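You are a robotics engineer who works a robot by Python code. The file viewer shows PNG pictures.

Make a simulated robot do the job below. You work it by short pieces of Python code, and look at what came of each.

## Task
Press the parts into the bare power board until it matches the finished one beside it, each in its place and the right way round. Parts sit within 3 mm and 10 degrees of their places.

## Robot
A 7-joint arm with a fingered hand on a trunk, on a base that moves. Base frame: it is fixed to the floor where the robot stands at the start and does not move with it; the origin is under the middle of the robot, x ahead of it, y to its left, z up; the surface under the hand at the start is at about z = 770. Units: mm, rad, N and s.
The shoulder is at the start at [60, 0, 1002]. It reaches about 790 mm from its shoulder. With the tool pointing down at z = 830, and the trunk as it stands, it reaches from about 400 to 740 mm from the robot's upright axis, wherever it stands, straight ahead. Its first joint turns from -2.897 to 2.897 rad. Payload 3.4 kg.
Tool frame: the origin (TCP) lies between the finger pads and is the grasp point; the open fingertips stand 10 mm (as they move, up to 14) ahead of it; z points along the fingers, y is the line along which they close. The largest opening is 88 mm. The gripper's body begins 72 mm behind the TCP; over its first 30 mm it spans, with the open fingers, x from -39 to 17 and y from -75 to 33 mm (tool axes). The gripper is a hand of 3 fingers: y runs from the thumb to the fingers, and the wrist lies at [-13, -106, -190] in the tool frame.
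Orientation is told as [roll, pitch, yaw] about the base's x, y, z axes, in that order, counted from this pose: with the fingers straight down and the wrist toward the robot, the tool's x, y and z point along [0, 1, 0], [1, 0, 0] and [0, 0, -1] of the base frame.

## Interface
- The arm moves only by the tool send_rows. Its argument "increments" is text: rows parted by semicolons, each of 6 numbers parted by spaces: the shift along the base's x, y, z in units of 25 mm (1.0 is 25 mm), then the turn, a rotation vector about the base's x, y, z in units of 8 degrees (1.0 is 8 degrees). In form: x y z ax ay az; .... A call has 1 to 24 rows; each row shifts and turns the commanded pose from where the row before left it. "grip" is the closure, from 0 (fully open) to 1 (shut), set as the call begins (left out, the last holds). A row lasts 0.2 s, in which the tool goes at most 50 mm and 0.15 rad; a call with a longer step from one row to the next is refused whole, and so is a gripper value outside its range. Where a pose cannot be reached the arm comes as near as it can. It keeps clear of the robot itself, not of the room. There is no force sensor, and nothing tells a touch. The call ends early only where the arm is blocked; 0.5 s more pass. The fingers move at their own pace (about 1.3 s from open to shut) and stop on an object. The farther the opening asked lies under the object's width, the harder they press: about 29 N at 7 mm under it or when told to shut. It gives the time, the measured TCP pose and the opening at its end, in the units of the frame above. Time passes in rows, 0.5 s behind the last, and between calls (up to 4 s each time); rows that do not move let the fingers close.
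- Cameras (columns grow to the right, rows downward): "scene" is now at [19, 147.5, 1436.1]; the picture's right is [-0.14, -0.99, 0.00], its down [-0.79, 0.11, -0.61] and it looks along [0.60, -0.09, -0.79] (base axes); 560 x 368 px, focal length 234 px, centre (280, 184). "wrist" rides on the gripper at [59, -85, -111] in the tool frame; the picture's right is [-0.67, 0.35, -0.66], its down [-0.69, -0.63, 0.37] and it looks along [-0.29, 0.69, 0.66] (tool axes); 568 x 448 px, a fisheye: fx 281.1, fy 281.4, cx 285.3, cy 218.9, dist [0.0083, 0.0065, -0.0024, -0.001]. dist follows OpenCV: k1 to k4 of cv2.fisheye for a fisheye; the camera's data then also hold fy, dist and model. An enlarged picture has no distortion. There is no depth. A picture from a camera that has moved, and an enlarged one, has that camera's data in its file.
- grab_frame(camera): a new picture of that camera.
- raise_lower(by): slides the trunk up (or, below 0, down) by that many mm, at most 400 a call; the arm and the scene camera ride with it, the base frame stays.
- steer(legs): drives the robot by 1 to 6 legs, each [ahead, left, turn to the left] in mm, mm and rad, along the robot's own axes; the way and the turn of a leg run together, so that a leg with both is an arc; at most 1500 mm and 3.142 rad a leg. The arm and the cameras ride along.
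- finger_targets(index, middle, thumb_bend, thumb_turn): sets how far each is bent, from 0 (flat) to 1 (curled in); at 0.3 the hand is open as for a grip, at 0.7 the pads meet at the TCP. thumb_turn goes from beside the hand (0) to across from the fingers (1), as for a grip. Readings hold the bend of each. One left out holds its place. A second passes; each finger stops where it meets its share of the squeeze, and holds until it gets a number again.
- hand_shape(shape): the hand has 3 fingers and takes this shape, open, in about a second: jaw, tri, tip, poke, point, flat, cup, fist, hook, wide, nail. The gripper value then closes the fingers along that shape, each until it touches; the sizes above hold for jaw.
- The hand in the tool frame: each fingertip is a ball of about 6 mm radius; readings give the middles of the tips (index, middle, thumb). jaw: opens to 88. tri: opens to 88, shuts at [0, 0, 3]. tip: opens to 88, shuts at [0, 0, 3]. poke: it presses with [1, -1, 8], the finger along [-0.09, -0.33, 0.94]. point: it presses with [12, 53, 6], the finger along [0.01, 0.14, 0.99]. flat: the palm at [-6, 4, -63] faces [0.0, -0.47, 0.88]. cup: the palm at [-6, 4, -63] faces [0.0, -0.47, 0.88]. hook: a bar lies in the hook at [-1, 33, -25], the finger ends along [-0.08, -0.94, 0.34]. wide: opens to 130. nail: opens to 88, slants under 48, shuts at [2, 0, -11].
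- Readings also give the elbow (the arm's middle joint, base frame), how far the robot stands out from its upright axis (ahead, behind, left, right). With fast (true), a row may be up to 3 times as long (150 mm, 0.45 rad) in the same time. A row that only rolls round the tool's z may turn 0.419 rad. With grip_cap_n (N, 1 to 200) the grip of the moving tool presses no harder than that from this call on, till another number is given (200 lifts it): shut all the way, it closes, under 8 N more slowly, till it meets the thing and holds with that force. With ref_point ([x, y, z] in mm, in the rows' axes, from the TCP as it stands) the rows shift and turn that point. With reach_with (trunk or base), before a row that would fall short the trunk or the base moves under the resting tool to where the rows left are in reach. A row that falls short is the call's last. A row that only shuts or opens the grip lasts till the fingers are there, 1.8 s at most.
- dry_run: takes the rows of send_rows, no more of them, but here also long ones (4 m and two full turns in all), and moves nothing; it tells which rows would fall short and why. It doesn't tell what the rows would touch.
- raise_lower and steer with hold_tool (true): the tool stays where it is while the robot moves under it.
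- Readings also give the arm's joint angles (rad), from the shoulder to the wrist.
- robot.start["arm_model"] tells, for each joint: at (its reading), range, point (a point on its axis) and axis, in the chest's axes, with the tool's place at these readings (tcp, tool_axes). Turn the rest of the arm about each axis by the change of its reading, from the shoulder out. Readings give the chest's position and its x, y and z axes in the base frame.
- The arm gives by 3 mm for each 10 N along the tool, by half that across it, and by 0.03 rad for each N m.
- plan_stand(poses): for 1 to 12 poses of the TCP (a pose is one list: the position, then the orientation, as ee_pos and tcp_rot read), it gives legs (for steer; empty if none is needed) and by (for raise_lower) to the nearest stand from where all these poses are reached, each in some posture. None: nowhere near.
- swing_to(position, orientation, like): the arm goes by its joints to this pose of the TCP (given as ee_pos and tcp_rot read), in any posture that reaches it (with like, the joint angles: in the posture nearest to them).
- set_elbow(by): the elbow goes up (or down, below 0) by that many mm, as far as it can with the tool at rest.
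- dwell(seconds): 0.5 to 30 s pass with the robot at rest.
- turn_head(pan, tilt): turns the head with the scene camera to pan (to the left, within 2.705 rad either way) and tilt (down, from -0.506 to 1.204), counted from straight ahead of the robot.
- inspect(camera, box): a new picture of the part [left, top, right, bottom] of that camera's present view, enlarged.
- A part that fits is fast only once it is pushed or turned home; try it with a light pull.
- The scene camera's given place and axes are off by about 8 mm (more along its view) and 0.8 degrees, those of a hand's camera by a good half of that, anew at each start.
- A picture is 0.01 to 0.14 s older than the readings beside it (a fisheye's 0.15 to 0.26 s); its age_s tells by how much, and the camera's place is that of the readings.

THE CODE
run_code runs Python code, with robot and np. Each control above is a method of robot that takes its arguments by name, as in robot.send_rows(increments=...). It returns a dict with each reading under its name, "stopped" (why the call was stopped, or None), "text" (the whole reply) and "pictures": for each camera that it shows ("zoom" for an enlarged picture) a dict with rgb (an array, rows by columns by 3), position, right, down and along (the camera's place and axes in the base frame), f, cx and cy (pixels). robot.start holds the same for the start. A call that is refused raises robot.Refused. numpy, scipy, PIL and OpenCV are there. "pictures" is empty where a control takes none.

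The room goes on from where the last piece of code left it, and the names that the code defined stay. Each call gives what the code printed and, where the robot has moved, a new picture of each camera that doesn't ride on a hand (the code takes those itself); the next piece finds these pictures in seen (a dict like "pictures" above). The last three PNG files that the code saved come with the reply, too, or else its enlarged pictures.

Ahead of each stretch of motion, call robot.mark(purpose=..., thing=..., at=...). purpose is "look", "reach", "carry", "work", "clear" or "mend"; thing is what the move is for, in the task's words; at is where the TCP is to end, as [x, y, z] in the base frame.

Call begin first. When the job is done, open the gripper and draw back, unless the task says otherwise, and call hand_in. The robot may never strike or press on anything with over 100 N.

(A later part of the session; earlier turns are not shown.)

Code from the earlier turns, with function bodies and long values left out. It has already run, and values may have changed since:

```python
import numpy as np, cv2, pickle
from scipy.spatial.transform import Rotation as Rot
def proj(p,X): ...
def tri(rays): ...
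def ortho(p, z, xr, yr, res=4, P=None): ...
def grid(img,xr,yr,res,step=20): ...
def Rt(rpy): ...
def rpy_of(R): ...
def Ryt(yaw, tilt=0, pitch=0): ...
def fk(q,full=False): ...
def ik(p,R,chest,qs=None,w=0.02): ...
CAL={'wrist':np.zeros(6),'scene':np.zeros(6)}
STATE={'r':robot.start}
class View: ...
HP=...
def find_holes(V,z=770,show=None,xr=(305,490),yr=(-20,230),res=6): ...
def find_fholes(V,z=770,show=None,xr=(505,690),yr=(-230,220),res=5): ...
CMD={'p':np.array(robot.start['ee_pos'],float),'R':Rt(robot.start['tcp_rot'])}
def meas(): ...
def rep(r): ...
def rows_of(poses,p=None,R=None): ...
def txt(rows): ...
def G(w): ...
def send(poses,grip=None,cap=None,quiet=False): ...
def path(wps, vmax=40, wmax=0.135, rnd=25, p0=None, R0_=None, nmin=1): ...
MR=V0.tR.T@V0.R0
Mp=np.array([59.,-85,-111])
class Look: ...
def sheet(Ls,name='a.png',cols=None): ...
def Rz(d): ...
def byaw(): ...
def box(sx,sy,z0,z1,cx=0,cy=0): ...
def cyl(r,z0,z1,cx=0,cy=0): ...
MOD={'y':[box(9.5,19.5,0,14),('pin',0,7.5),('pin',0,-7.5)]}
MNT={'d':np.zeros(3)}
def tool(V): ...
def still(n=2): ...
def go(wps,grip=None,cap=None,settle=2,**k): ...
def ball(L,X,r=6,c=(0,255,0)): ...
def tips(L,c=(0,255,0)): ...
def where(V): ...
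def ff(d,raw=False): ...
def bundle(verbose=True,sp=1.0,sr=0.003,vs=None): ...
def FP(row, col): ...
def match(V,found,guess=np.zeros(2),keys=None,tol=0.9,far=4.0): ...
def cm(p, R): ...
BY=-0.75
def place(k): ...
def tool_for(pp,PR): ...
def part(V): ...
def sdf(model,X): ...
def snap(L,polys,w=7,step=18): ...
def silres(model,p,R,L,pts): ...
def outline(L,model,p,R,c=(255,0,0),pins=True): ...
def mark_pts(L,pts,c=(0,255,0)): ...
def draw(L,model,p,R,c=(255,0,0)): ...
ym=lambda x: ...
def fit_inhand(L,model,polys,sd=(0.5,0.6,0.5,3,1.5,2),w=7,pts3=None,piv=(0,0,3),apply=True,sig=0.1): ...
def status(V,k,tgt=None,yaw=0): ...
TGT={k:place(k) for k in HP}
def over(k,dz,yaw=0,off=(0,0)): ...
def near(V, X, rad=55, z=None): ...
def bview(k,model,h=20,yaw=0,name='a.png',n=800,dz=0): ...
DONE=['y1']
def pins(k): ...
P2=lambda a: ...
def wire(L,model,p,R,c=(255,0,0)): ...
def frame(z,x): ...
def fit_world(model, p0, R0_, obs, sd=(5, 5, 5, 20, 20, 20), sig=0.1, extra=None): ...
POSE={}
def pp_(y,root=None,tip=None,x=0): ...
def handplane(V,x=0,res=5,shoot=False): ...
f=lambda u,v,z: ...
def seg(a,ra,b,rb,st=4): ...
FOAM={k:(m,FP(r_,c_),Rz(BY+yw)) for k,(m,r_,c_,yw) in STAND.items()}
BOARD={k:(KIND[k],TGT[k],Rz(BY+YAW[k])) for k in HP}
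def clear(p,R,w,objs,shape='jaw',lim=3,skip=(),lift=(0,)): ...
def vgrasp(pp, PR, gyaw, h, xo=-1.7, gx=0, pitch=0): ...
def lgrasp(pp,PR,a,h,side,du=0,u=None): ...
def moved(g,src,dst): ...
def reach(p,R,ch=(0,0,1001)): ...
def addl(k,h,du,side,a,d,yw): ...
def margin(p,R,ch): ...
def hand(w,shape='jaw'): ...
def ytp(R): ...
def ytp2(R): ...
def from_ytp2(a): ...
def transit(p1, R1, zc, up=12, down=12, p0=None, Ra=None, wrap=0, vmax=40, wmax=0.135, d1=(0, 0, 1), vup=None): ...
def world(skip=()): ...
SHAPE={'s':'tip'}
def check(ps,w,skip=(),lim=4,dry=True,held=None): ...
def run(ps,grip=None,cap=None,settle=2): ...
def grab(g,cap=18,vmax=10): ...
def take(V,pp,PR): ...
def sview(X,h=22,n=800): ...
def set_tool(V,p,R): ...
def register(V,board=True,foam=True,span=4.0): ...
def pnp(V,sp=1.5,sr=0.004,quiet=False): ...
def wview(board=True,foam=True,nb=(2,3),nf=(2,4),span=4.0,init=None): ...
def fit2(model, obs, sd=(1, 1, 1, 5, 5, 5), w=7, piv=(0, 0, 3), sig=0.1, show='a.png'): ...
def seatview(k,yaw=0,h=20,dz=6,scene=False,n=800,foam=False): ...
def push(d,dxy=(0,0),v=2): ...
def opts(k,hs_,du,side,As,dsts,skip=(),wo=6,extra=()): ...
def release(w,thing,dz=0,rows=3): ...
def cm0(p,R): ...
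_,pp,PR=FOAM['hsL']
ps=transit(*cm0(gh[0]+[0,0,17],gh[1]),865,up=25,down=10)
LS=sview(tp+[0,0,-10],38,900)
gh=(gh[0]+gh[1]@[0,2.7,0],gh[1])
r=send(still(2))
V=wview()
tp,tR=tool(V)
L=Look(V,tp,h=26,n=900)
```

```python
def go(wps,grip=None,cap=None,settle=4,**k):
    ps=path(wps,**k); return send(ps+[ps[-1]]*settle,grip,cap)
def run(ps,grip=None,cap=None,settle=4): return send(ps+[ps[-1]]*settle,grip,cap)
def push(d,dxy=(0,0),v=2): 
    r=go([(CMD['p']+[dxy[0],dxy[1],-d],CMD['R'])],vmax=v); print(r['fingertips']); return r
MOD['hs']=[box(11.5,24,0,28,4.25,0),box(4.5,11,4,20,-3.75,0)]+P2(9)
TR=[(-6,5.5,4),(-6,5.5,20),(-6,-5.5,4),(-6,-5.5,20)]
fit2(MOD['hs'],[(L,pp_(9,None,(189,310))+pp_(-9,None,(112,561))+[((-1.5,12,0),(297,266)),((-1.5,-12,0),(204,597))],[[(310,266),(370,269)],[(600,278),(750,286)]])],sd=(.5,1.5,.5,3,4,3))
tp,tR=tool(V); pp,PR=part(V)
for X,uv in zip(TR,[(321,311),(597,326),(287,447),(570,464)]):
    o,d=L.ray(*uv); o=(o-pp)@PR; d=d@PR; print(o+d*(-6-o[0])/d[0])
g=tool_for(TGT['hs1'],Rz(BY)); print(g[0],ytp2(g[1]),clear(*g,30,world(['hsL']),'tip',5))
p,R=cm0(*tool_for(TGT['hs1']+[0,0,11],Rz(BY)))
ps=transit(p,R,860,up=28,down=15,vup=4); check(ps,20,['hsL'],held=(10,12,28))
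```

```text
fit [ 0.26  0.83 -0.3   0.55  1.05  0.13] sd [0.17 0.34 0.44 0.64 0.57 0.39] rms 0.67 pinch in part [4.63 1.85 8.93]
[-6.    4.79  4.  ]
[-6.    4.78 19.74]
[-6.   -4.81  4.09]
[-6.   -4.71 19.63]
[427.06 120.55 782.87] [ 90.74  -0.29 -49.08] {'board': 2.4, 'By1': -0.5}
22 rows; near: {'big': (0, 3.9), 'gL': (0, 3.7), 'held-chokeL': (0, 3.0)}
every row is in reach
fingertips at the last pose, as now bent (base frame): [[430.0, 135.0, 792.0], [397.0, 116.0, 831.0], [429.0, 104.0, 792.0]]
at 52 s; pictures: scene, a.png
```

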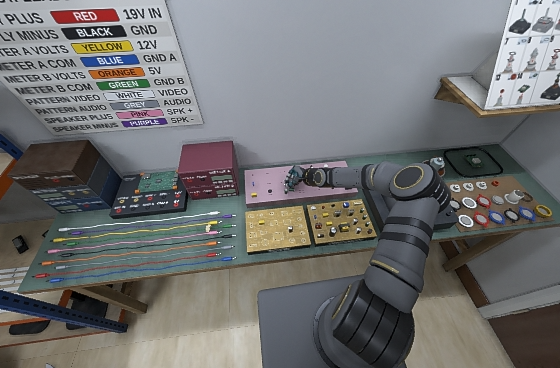

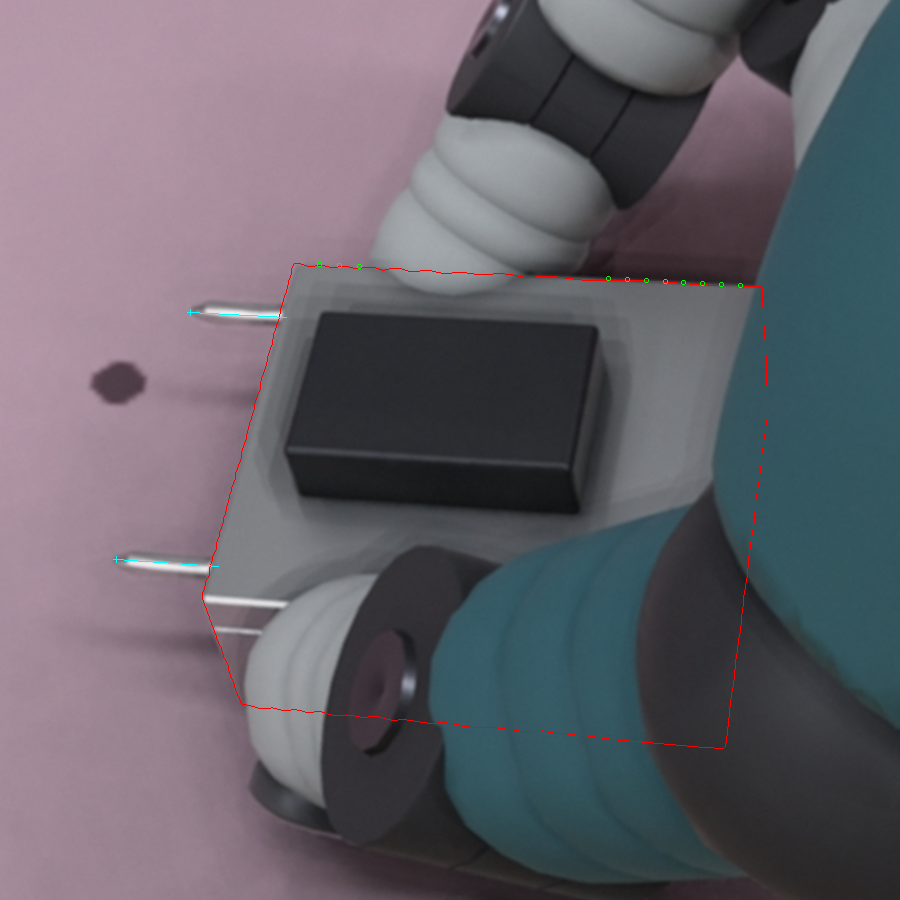

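```python
MOD['hs']=[box(11.5,24,0,28,4.25,0),box(4.5,10,4,20,-3.75,0)]+P2(9)
robot.mark(purpose='carry',thing='heat sink',at=list(g[0]))
r=run(ps); print(r['joint angles'],r['fingertips'],r['chest position'])
del FOAM['hsL']
L=bview('hs1',MOD['hs'],h=26,dz=6,n=900)
pp,PR=part(L.V); LS=sview(pp+[0,0,10],28,900); outline(LS,MOD['hs'],pp,PR); sheet([L,LS])
```

```text
t 57.1 pos [428.1 120.  794.7] rpy [-48.87  -0.23  90.81] w 19.7 err [ 1.84 -0.15  0.93] [-0.06  0.21  0.07] stopped None
[-0.024, 0.799, 0.019, 2.372, -0.745, -1.031, -1.119] [[-0.4, 14.6, 3.2], [-7.2, -2.3, -48.9], [0.4, -14.5, 2.6]] [0.2, 1.2, 1082.1]
pnp n 33 rms 0.59 max 2.5 sd [0.02 0.02 0.01]
tool [428.54 124.03 795.64] [-48.81  -0.33  91.08] minus cmd [2.28 3.88 1.88] [0.04 0.27 0.34]
part-target [ 1.44  3.47 12.79] tips [1.41 3.47 6.79] rot [0.04 0.27 0.34]
pnp n 26 rms 0.09 max 0.3 sd [1.31 1.38 0.39]
at 57 s; pictures: scene, a.png
```

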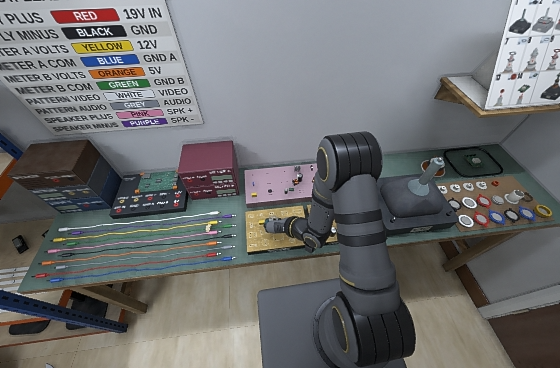

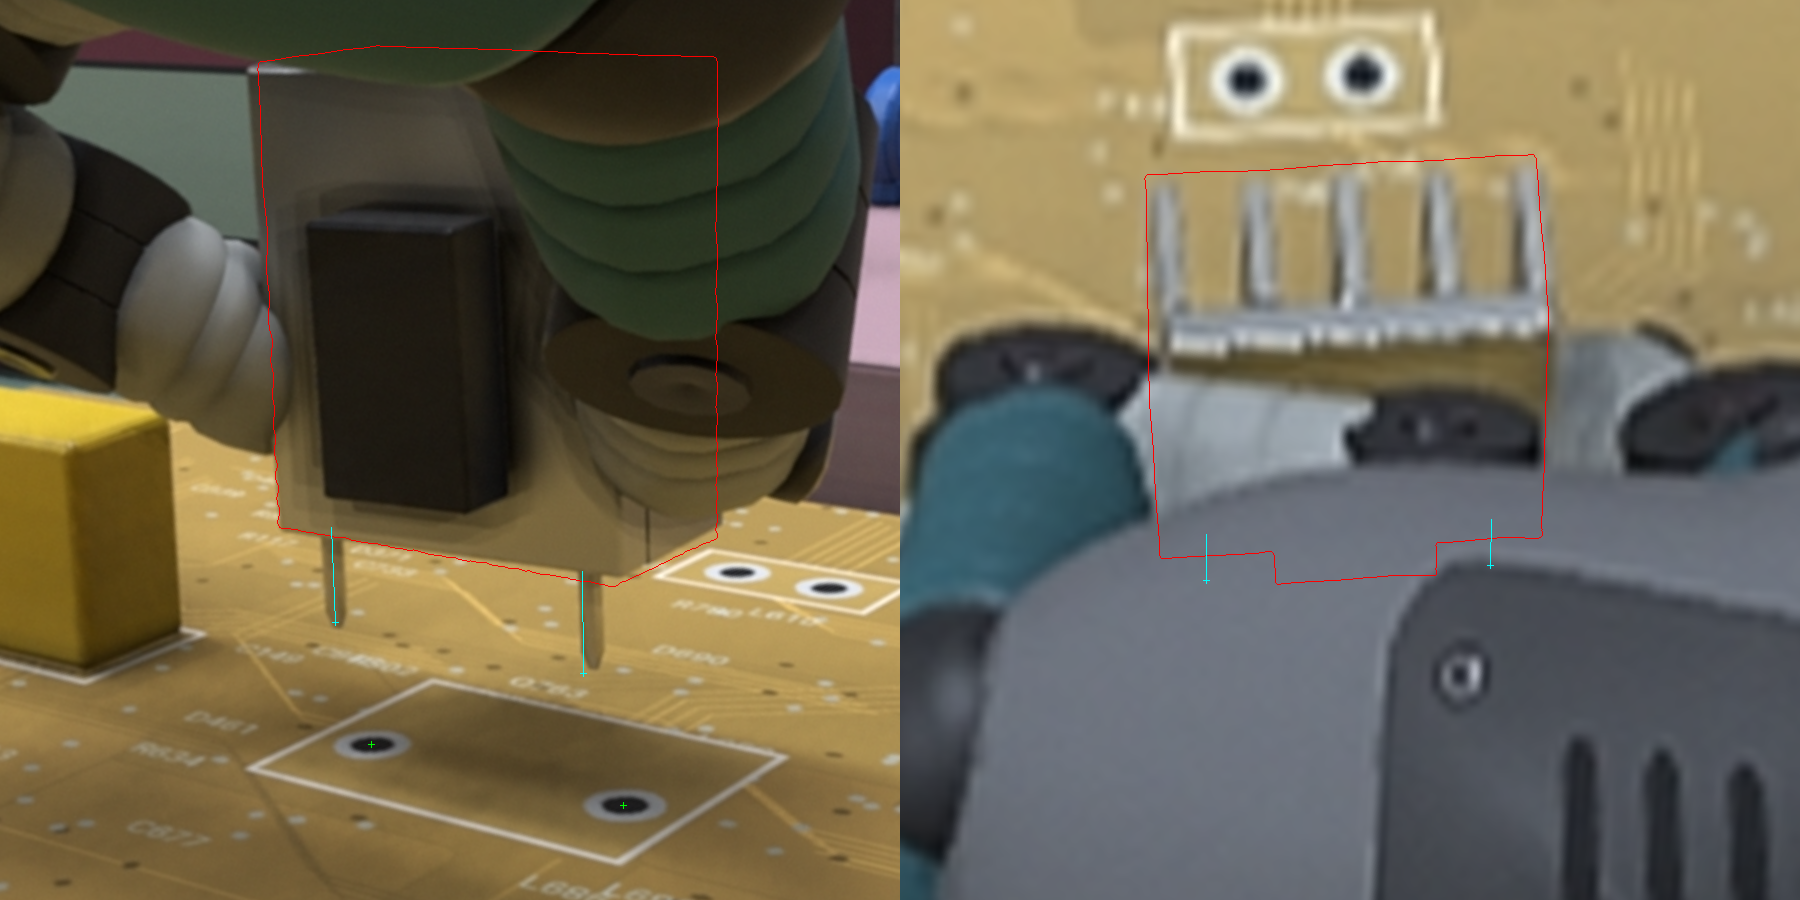

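```python
TR=[(-6,4.8,19.7),(-6,-4.8,19.7),(-6,4.8,4.05),(-6,-4.8,4.05)]
fit2(MOD['hs'],[(L,pp_(9,None,(337,629))+pp_(-9,None,(594,671))+[((-1.5,12,28),(248,68)),((-1.5,-12,0),(619,577)),((-1.5,12,0),(278,527))]+list(zip(TR,[(307,226),(449,233),(325,495),(467,513)])),None),(LS,[((-1.5,12,28),(270,352)),((-1.5,-12,28),(652,328)),((10,11.3,28),(262,183)),((10,-11.3,28),(620,168))],None)],show='b.png')
status(L.V,'hs1')
r=go([over('hs1',7.0)],vmax=5); print(r['fingertips'])
L=bview('hs1',MOD['hs'],h=20,dz=3,n=900)
```

```text
fit [ 0.24 -0.49 -0.84  0.05 -0.81 -1.44] sd [0.1  0.12 0.14 0.39 0.38 0.26] rms 1.05 pinch in part [5.41 2.35 8.56]
part-target [ 0.82  2.72 13.12] tips [0.88 2.61 7.13] rot [-1.06 -0.56  1.24]
t 58.6 pos [427.6 117.4 789. ] rpy [-48.53  -1.32  89.84] w 19.7 err [2.   0.23 1.34] [-0.04 -0.    0.35] stopped None
[[-0.4, 14.6, 3.2], [-7.2, -2.3, -48.9], [0.0, -14.8, 2.0]]
pnp n 31 rms 0.57 max 2.5 sd [0.02 0.01 0.01]
tool [428.5  121.18 789.47] [-48.49  -1.47  89.98] minus cmd [2.9  4.01 1.81] [0.11 0.03 0.48]
part-target [0.67 0.14 6.92] tips [0.69 0.15 0.92] rot [ 0.07 -0.24  0.14]
at 59 s; pictures: scene, b.png, a.png
```

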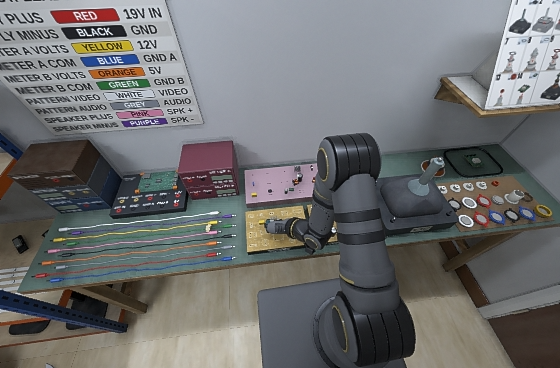

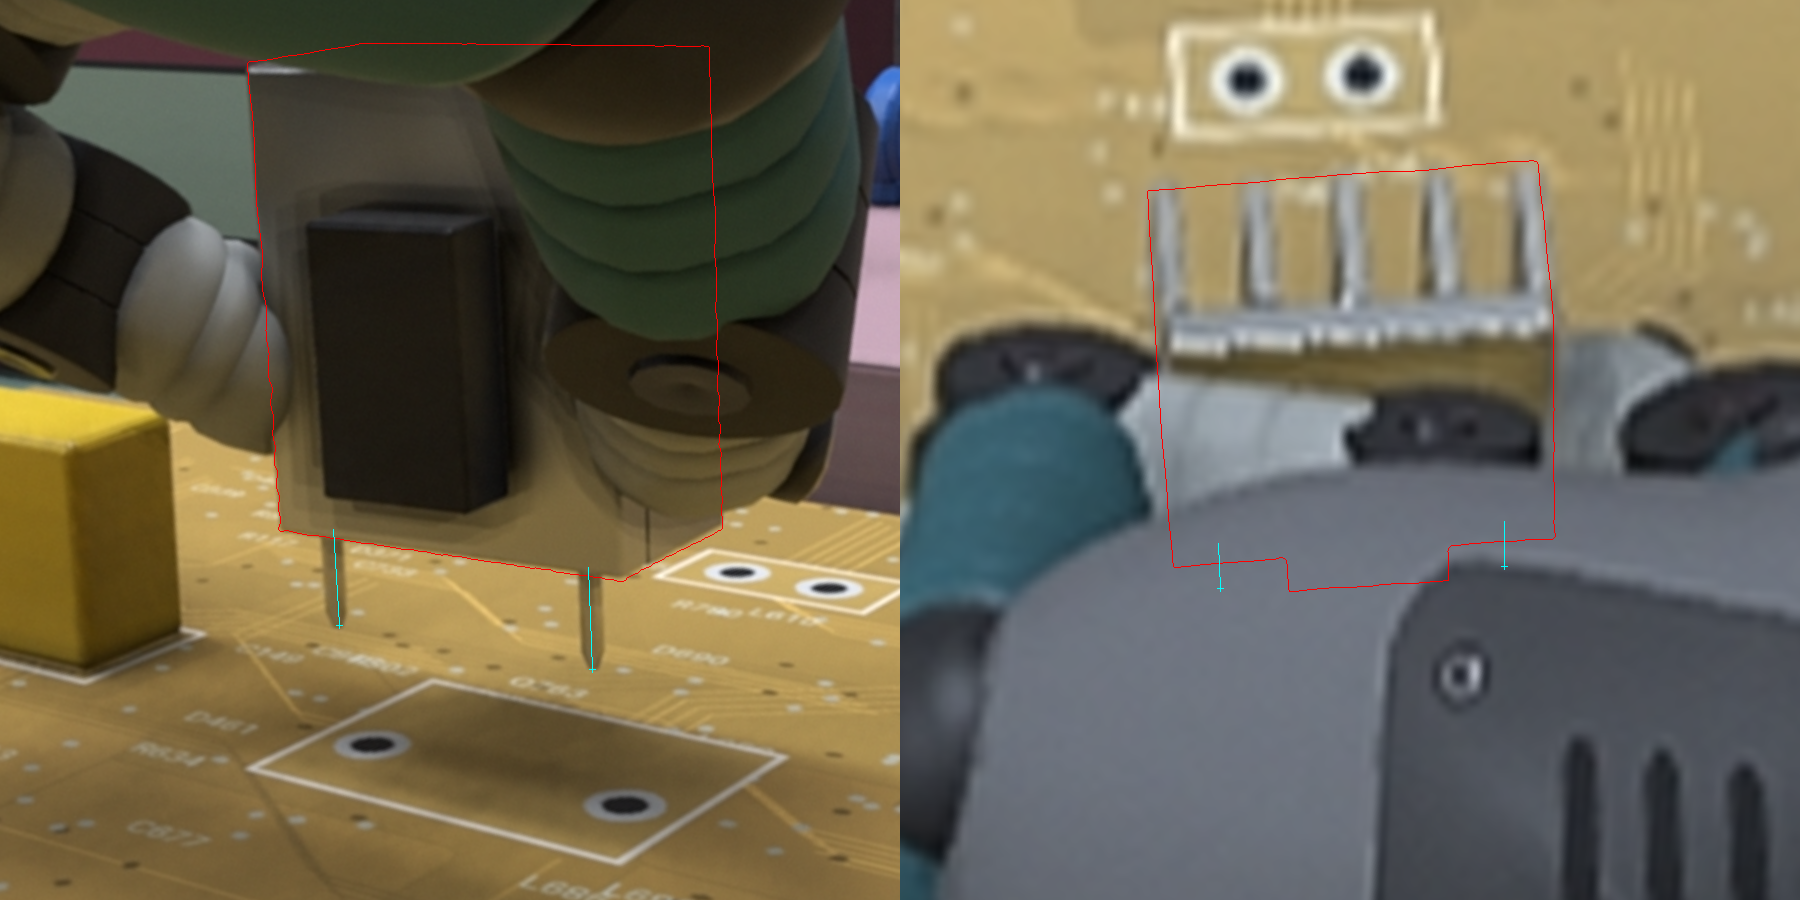

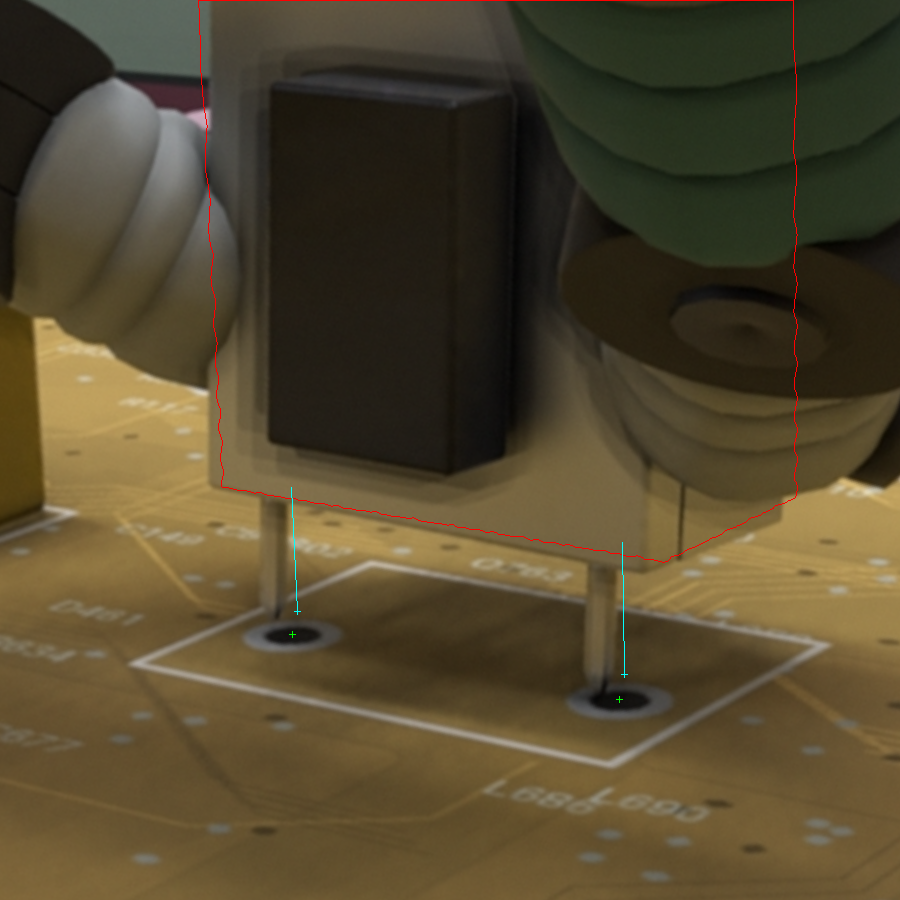

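```python
r=robot.dwell(seconds=1.0); rep(r); print(r['fingertips'],r['bend'])
L=bview('hs1',MOD['hs'],h=20,dz=3,n=900)
pp,PR=part(L.V); LS=sview(pp+[0,0,10],28,900); outline(LS,MOD['hs'],pp,PR); sheet([L,LS])
```

```text
t 59.6 pos [427.6 117.4 789. ] rpy [-48.53  -1.32  89.84] w 19.7 err [2.   0.23 1.34] [-0.04 -0.    0.35] stopped None
[[-0.4, 14.6, 3.2], [-7.2, -2.3, -48.9], [0.0, -14.8, 2.0]] [0.62, 1.0, 0.61, 1.0]
pnp n 31 rms 0.59 max 2.8 sd [0.02 0.01 0.01]
tool [428.48 121.17 789.47] [-48.49  -1.47  89.96] minus cmd [2.88 4.   1.82] [0.11 0.04 0.47]
part-target [0.64 0.13 6.92] tips [0.67 0.14 0.92] rot [ 0.07 -0.23  0.12]
pnp n 27 rms 0.09 max 0.3 sd [1.31 1.38 0.39]
at 60 s; pictures: scene, a.png
```

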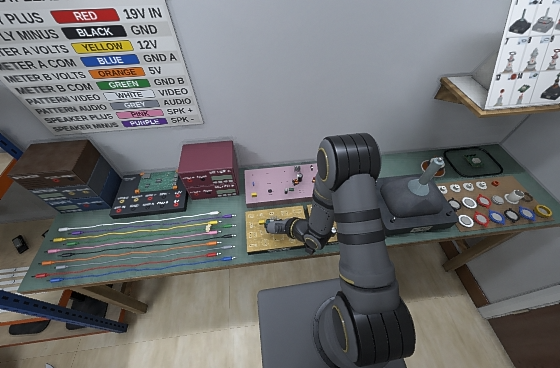

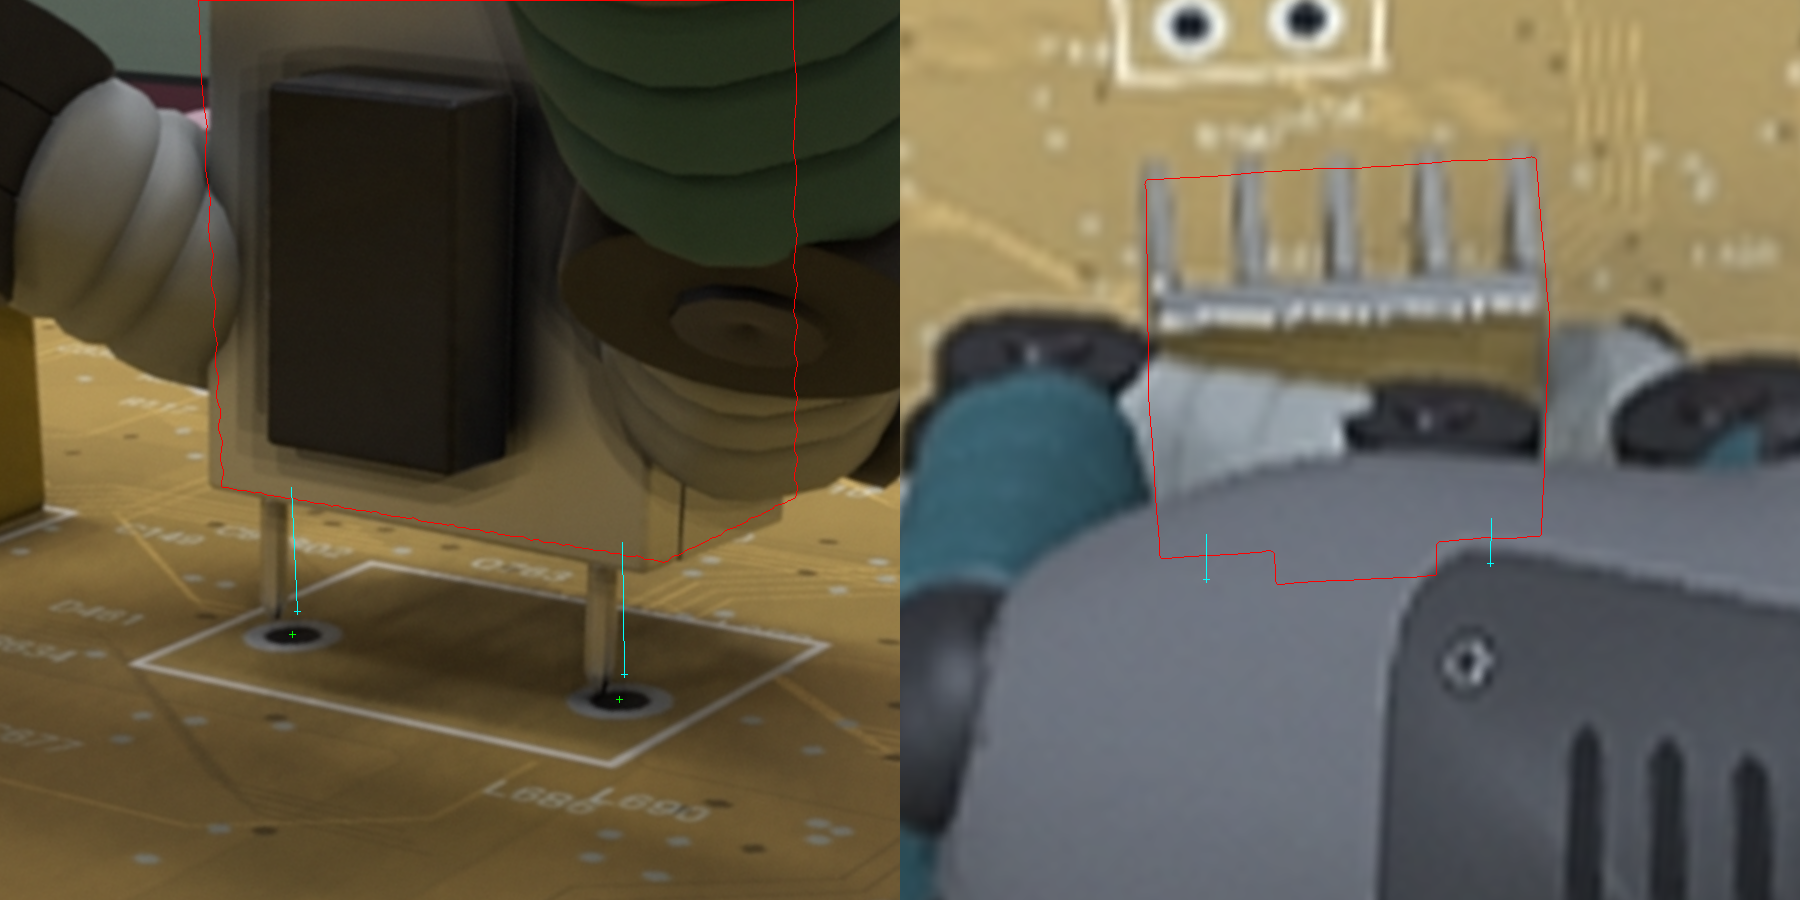

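```python
fit2(MOD['hs'],[(L,pp_(9,None,(273,622))+pp_(-9,None,(599,697))+[((-1.5,-12,0),(646,573)),((-1.5,12,0),(209,484))]+list(zip(TR,[(272,84),(455,104),(269,440),(451,473)])),None),(LS,[((-1.5,12,28),(259,326)),((-1.5,-12,28),(640,306)),((10,11.3,28),(256,156)),((10,-11.3,28),(616,141))],None)])
status(L.V,'hs1')
```

```text
fit [ 0.44  0.46  0.7  -0.43  3.99  1.09] sd [0.09 0.11 0.13 0.34 0.34 0.24] rms 1.06 pinch in part [5.13 1.89 9.34]
part-target [0.28 0.8  6.5 ] tips [-0.12  0.92  0.51] rot [ 1.17  3.77 -0.18]
at 60 s; pictures: a.png
```

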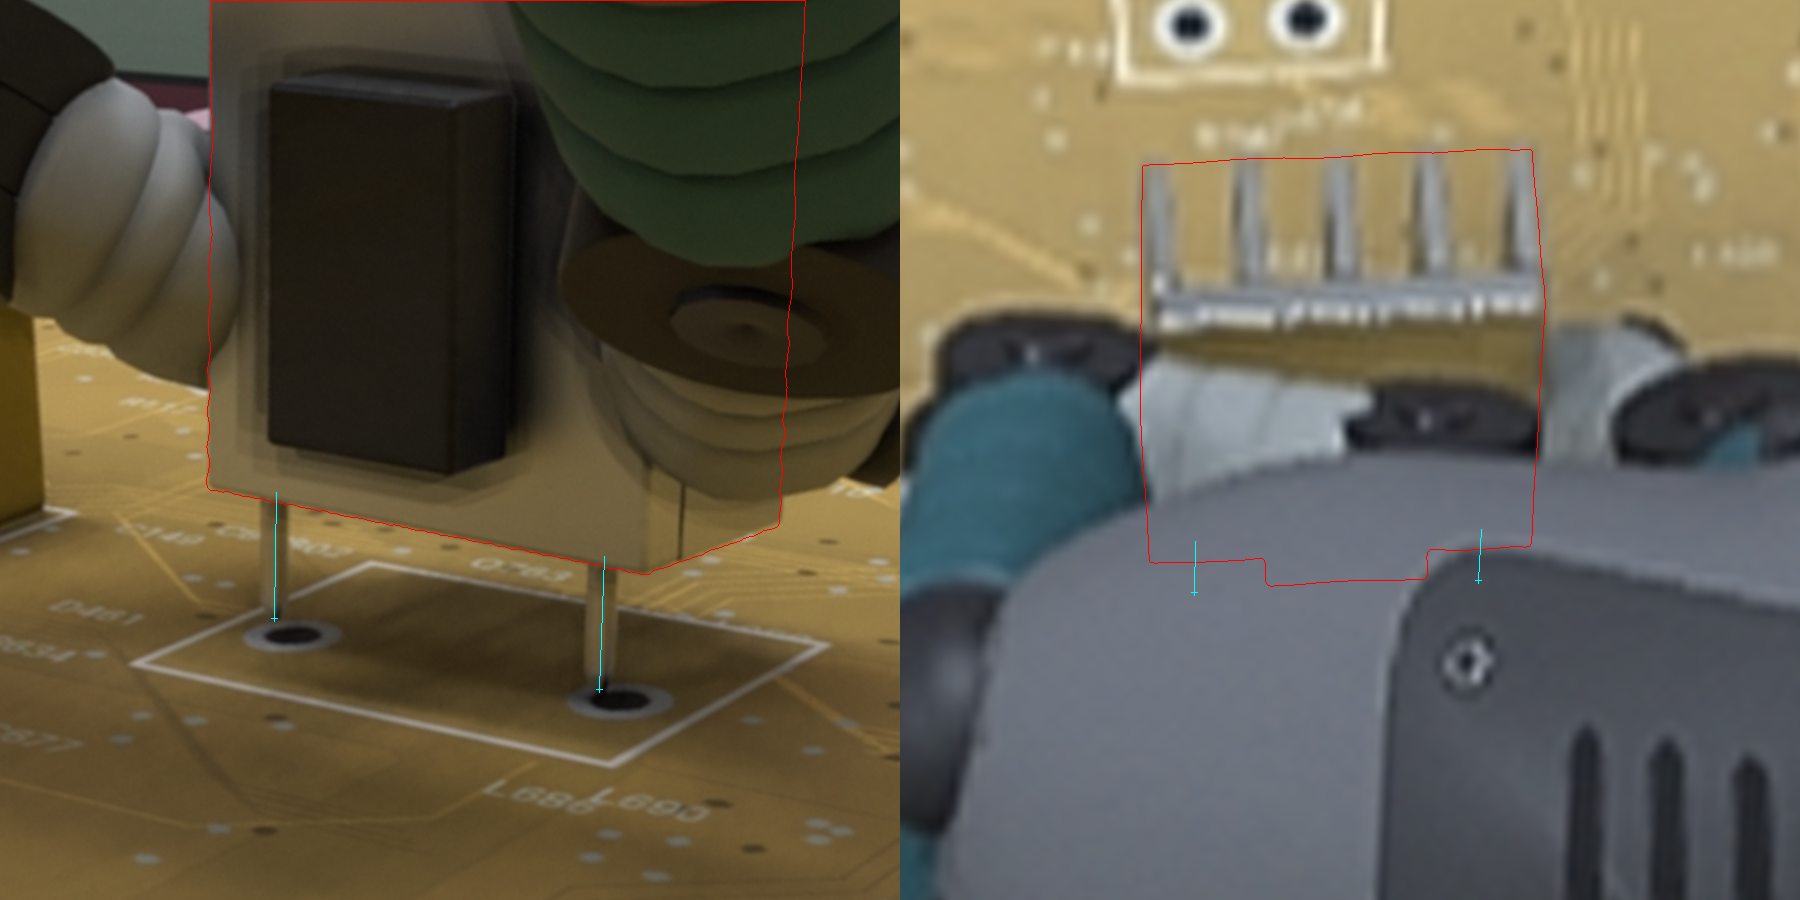

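```python
def setin(k,yaw=0,z1=6.5,z2=3.0,off=(0,0)):
    a=over(k,z1,yaw,off); b=over(k,z2,yaw,off)
    ps=path([a],vmax=3); ps+=[ps[-1]]; ps+=path([b],vmax=1.5,p0=a[0],R0_=a[1])
    r=run(ps); print(r['fingertips'])
robot.mark(purpose='work',thing='heat sink',at=list(tool_for(TGT['hs1'],Rz(BY))[0]))
setin('hs1')
L=seatview('hs1',scene=True)
```

```text
t 61.9 pos [426.7 116.5 785.4] rpy [-52.31  -0.23  89.9 ] w 19.7 err [ 2.11 -0.1   1.07] [ 0.05 -0.02  0.17] stopped None
[[-0.4, 14.6, 3.2], [-7.2, -2.3, -48.9], [0.0, -14.8, 2.0]]
pnp n 31 rms 0.52 max 2.0 sd [0.02 0.01 0.01]
tool [426.96 120.42 787.09] [-52.22  -0.47  89.99] minus cmd [2.37 3.82 2.76] [0.29 0.07 0.26]
part-target [-0.52 -0.14  3.94] tips [-0.52 -0.12 -2.06] rot [ 0.18  0.03 -0.21]
pnp n 27 rms 0.11 max 0.5 sd [1.35 1.5  0.39]
at 62 s; pictures: scene, a.png
```

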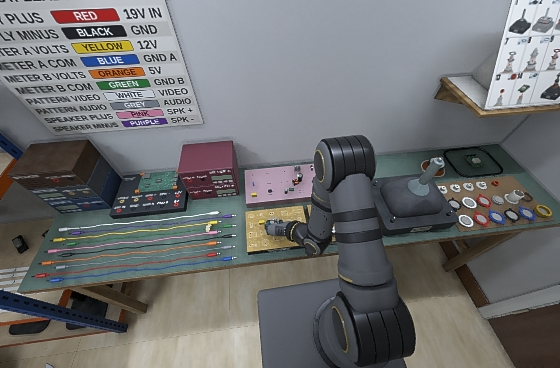

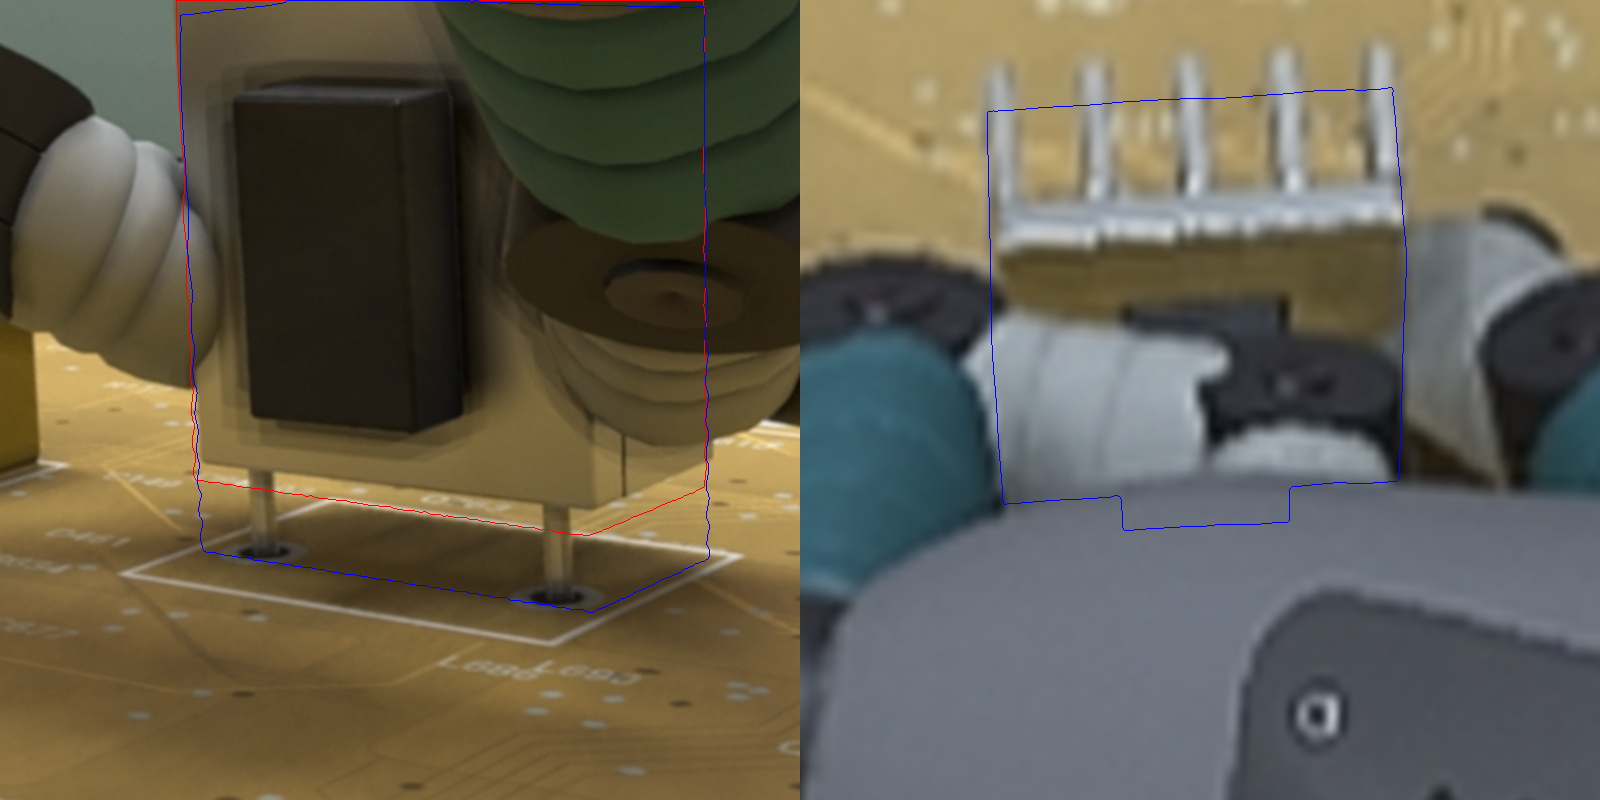

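```python
push(8.5,(0.5,0))
L=seatview('hs1',scene=True)
```

```text
t 64.0 pos [427.7 116.6 779.6] rpy [-52.54  -0.46  89.73] w 19.3 err [ 2.61 -0.    3.77] [ 0.27 -0.25 -0.01] stopped None
[[-0.4, 14.6, 3.2], [-7.2, -2.3, -48.9], [-1.1, -15.8, 1.6]]
pnp n 30 rms 0.91 max 5.1 sd [0.01 0.01 0.01]
tool [427.22 120.7  780.61] [-52.39  -0.54  89.93] minus cmd [2.13 4.1  4.77] [ 0.35 -0.09  0.2 ]
part-target [-0.23  0.16 -2.56] tips [-0.21  0.18 -8.56] rot [ 0.25 -0.13 -0.27]
pnp n 26 rms 0.09 max 0.3 sd [1.35 1.51 0.39]
at 64 s; pictures: scene, a.png
```

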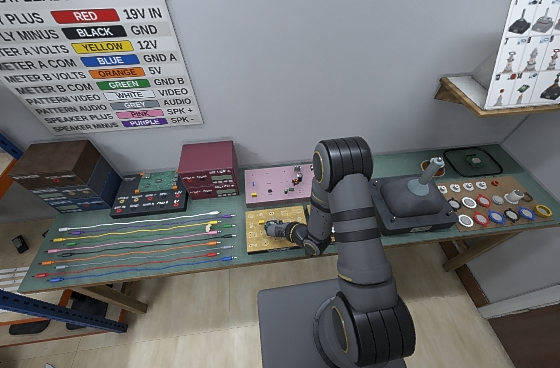

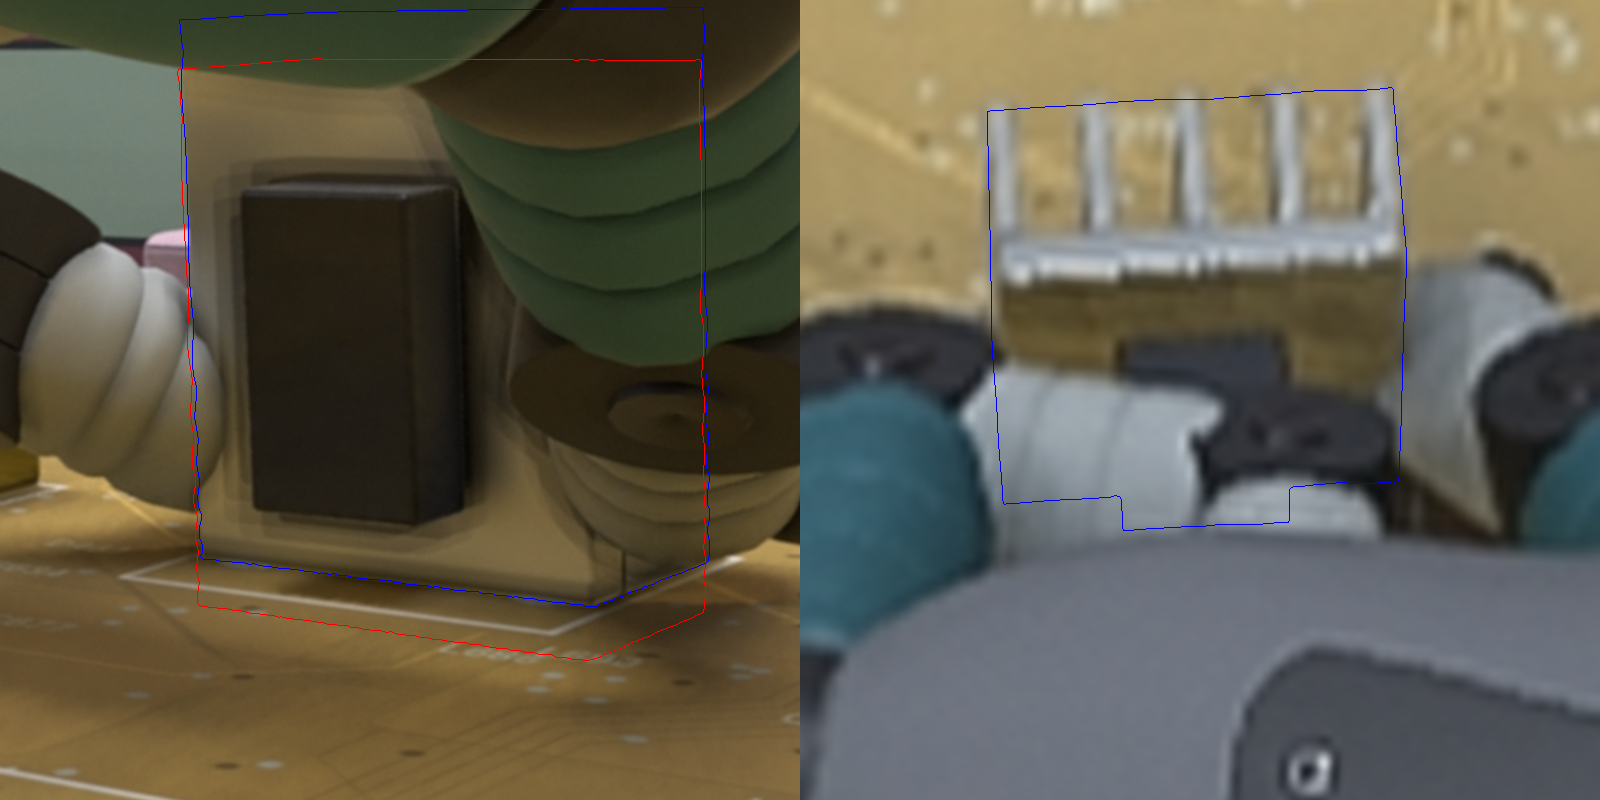

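```python
push(-5.3,(0,0),v=3)
L=seatview('hs1'); DONE.append('hs1')
allb=[k for k in HP]
_,pp,PR=FOAM['hdrL']
for a in (35,45,55):
    g=lgrasp(pp,PR,a,7,1,1.5); g2=moved(g,(pp,PR),(TGT['hdr'],Rz(BY))); print('hdr',a,ytp2(g2[1]),reach(*g2,ch=(0,0,1082)),clear(*g2,35,{**world(),**{k:v for k,v in BOARD.items() if k!='hdr'}},'tip',2.5))
opts('ntc',(9,),3,1,(30,45),[('ntc',0),('ntc',180)],extra=[k for k in HP if k!='ntc'])
opts('choke',(14,16),0,-1,(50,57),[('choke',0),('choke',180)],['big','drumL','fuse'],wo=4,extra=['y2','big'])
opts('choke',(14,),0,-1,(50,57),[],['big'])
opts('g',(13,),.8,1,(40,50),[('g1',0)],['gA'],extra=['g3','hdr','drum'])
for tl in (0,-20,-30):
    R=Ryt(BY,tl); pp=FOAM['y'][1]; g=(pp+[0,0,11]-R@[0,-1,3.2],R); g2=moved(g,FOAM['y'][1:],BOARD['y2'][1:]); print(tl,clear(*g,18,world(['y']),'tip',3),clear(*g2,16,world(),'tip',3))
```

```text
t 65.7 pos [425.5 117.5 780.7] rpy [-52.25  -0.23  89.84] w 19.3 err [ 0.41  0.9  -0.43] [0.05 0.04 0.11] stopped None
[[-0.4, 14.6, 3.2], [-7.2, -2.3, -48.9], [1.9, -14.3, 2.2]]
pnp n 29 rms 0.53 max 2.1 sd [0.02 0.01 0.01]
tool [427.35 120.84 782.98] [-52.15  -0.39  89.97] minus cmd [2.26 4.24 1.85] [0.2  0.14 0.24]
part-target [-0.15  0.27 -0.17] tips [-0.16  0.28 -6.17] rot [ 0.1   0.1  -0.23]
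hdr 35 [-92.09   0.    55.  ] 0 {'relay': -0.5, 'board': 0.8, 'hs2': -9.3, 'g1': -8.5}
hdr 45 [-92.09   0.    45.  ] 0 {'relay': -0.5, 'board': 0.8, 'hs2': -2.6, 'g1': -5.9}
hdr 55 [-92.09   0.    35.  ] 0 {'relay': 0.1, 'board': 0.8, 'g1': -0.9}
ntc h 9 a 30 pick {'foam': -0.4} 0
     -> ntc 0 [89.43  0.   60.  ] 39 {}
     -> ntc 180 [-90.57   0.    60.  ] 0 {'big': -8.9, 'trafo': -2.0, 'By1': -0.6, 'Bhs1': -11.6, 'y1': -0.6, 'hs1': -11.6, 'hs2': 1.4}
ntc h 9 a 45 pick {'foam': -0.5} 0
     -> ntc 0 [89.43  0.   45.  ] 4 {}
     -> ntc 180 [-90.57   0.    45.  ] 0 {'Bhs1': -6.8, 'hs1': -6.8, 'hs2': 2.3}
choke h 14 a 50 pick {'foam': 1.9} 0
     -> choke 0 [ 89.6   0.  -40. ] 0 {'y2': 0.9, 'big': -1.8}
     -> choke 180 [-90.4   0.  -40. ] 0 {'y2': -1.2}
choke h 14 a 57 pick {'foam': 1.9} 0
     -> choke 0 [ 89.6   0.  -33. ] 0 {'y2': 0.9, 'big': 1.8}
     -> choke 180 [-90.4   0.  -33. ] 0 {'y2': -0.7}
choke h 16 a 50 pick {'foam': 1.9} 0
     -> choke 0 [ 89.6   0.  -40. ] 0 {'y2': 1.9, 'big': -0.3}
     -> choke 180 [-90.4   0.  -40. ] 0 {'y2': 0.3}
choke h 16 a 57 pick {'foam': 1.9} 0
     -> choke 0 [ 89.6   0.  -33. ] 0 {'y2': 2.0}
     -> choke 180 [-90.4   0.  -33. ] 0 {'y2': 0.8}
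choke h 14 a 50 pick {'foam': 1.9} 0
choke h 14 a 57 pick {'foam': 1.9} 0
g h 13 a 40 pick {'foam': -0.9} 0
     -> g1 0 [-134.55    0.     50.  ] 0 {'g3': 0.1}
g h 13 a 50 pick {'foam': -0.9} 0
     -> g1 0 [-134.55   -0.     40.  ] 0 {}
0 {} {'By1': 1.5}
-20 {} {'By1': 0.9}
-30 {} {'By1': 0.5}
at 66 s; pictures: scene, a.png
```

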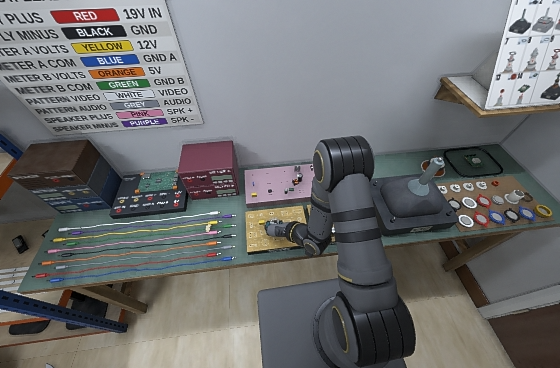

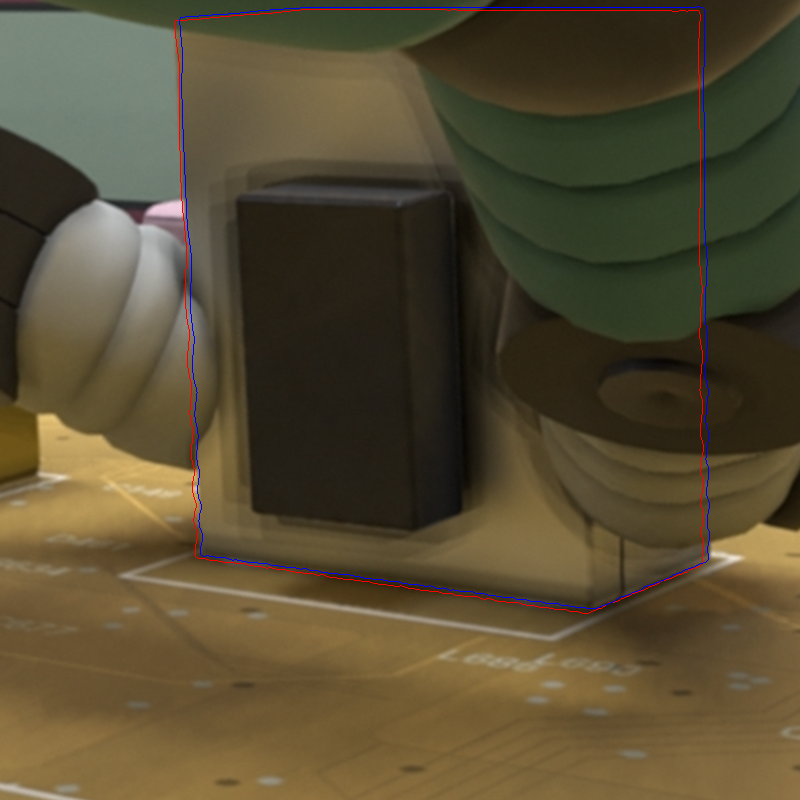

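```python
OD=[(Ryt(4,0,-3.6),(0.72,-0.31,-0.09)),(Ryt(-1),(1.34,.27,-.62)),(Ryt(0),(1.15,1.48,.21)),(Ryt(-70,45),(.39,.67,-.02)),(Ryt(29,-45),(1.8,-.5,2.6)),(Ryt(-5.6,33.5),(1.9,2.27,-1.02)),(Ryt(90,-49),(2.5,4,1.85))]
def refit_off():
    A=np.vstack([np.c_[R,np.eye(3)] for R,_ in OD]+[np.eye(6)*.2]); b=np.r_[np.ravel([e for _,e in OD]),np.zeros(6)]
    x=np.linalg.lstsq(A,b,rcond=None)[0]; STATE['off']=x; print('delta',x[:3],'c',x[3:],'rms',np.std(A@x-b))
refit_off()
def off0(R): return R@STATE['off'][:3]+STATE['off'][3:]
def cm0(p,R): return np.array(p,float)-off0(R),R
_wv=wview
def wview(board=True,foam=True,span=4.0,init=None): return _wv(board,foam,span=span,init=off0(CMD['R']) if init is None else init)
def tgrasp(pp,PR,gyaw,h,tilt=0,gx=0,yo=1.5):
    R=PR@Ryt(gyaw,tilt); return pp+PR@[gx,0,h]-R@[0.3,-yo,2.8],R
def hover_pick(g,w,thing,key,zc=850,up=25,hz=18,go_=True,wrap=0,h=32):
    ps=transit(*cm0(g[0]+[0,0,hz],g[1]),zc,up=up,down=10,wrap=wrap); check(ps,w,lim=2.5)
    print('at grasp',clear(*g,w,world([key]),SHAPE['s'],2.5))
    return ps
def look_pick(key,h=30,hz=18):
    V=wview(); m,pp,PR=FOAM[key]; OD.append((CMD['R'],tool(V)[0]-CMD['p']))
    tp,tR=tool(V); L=Look(V,(tp+pp+PR@[0,0,8])/2,h=h,n=900); tips(L); outline(L,MOD[m],pp,PR); sheet([L]); return L
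gy=tgrasp(*FOAM['y'][1:],0,11.5,-20)
ps=hover_pick(gy,22,'yellow capacitor','y',up=32,hz=16)
```

```text
delta [-1.66  1.78  2.92] c [-0.77  2.02  2.79] rms 0.4824721559386617
17 rows; near: {'Bhs1': (0, -3.2)}
every row is in reach
fingertips at the last pose, as now bent (base frame): [[567.0, 179.0, 804.0], [550.0, 190.0, 855.0], [537.0, 181.0, 805.0]]
at grasp {}
at 66 s; pictures: scene
```

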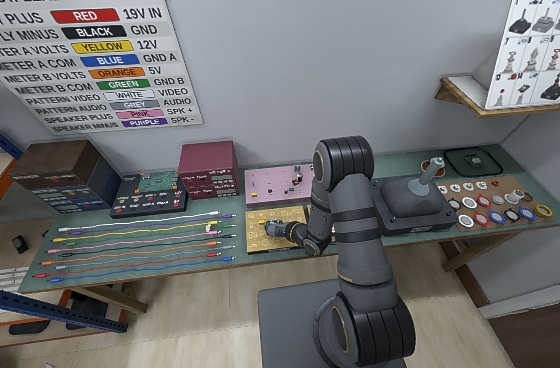

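```python
dd=np.array([-1.38,2.05,2.75]); MNT['d']=dd
OD=[(R,np.array(e)-R@dd) for R,e in OD]; refit_off()
def set_tool(V,p,R):
    c=CAL['wrist']; Rn=R@MR; pn=p+R@(Mp+MNT['d']); Rc=Rn@Rot.from_rotvec(c[:3]).as_matrix(); pc=pn+Rn@c[3:]
    V.adj=np.zeros(6); Ra,pa=V.pose(); V.adj=np.r_[Rot.from_matrix(Ra.T@Rc).as_rotvec(),Ra.T@(pc-pa)]
def tgrasp(pp,PR,gyaw,h,tilt=0,gx=0,yo=0):
    R=PR@Ryt(gyaw,tilt); return pp+PR@[gx,0,h]-R@[0.3,-yo,2.8],R
_check=check
def check(ps,w,skip=(),lim=4,dry=True,held=None):
    _check([(p+off0(R),R) for p,R in ps],w,skip,lim,False,held)
    if dry:
        q=ps if len(ps)<=24 else [ps[int(round(i))] for i in np.linspace(0,len(ps)-1,24)]
        t=robot.dry_run(increments=txt(rows_of(q)))['text']; print(t.split('fingertips at')[0].strip()); return t.startswith('every row')
gy=tgrasp(*FOAM['y'][1:],0,11,-20)
ps=hover_pick(gy,28,'yellow capacitor','y',up=32,hz=16)
release(28,'heat sink')
robot.mark(purpose='reach',thing='yellow capacitor',at=list(gy[0]))
r=run(ps); L=look_pick('y')
```

```text
delta [-0.28 -0.18  0.31] c [-0.88  2.01  2.91] rms 0.4609617781548796
17 rows; near: {'Bhs1': (0, 1.7)}
every row is in reach
at grasp {}
t 71.5 pos [552.3 178.4 805.1] rpy [-20.05   0.11  -0.69] w 28.9 err [1.62 0.25 1.2 ] [-0.05  0.12  0.06] stopped None
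pnp n 20 rms 0.35 max 0.9 sd [0.06 0.05 0.02]
tool [549.76 180.62 806.4 ] [-20.01  -0.03  -0.62] minus cmd [-0.92  2.47  2.49] [-0.01 -0.03  0.13]
at 72 s; pictures: scene, a.png
```

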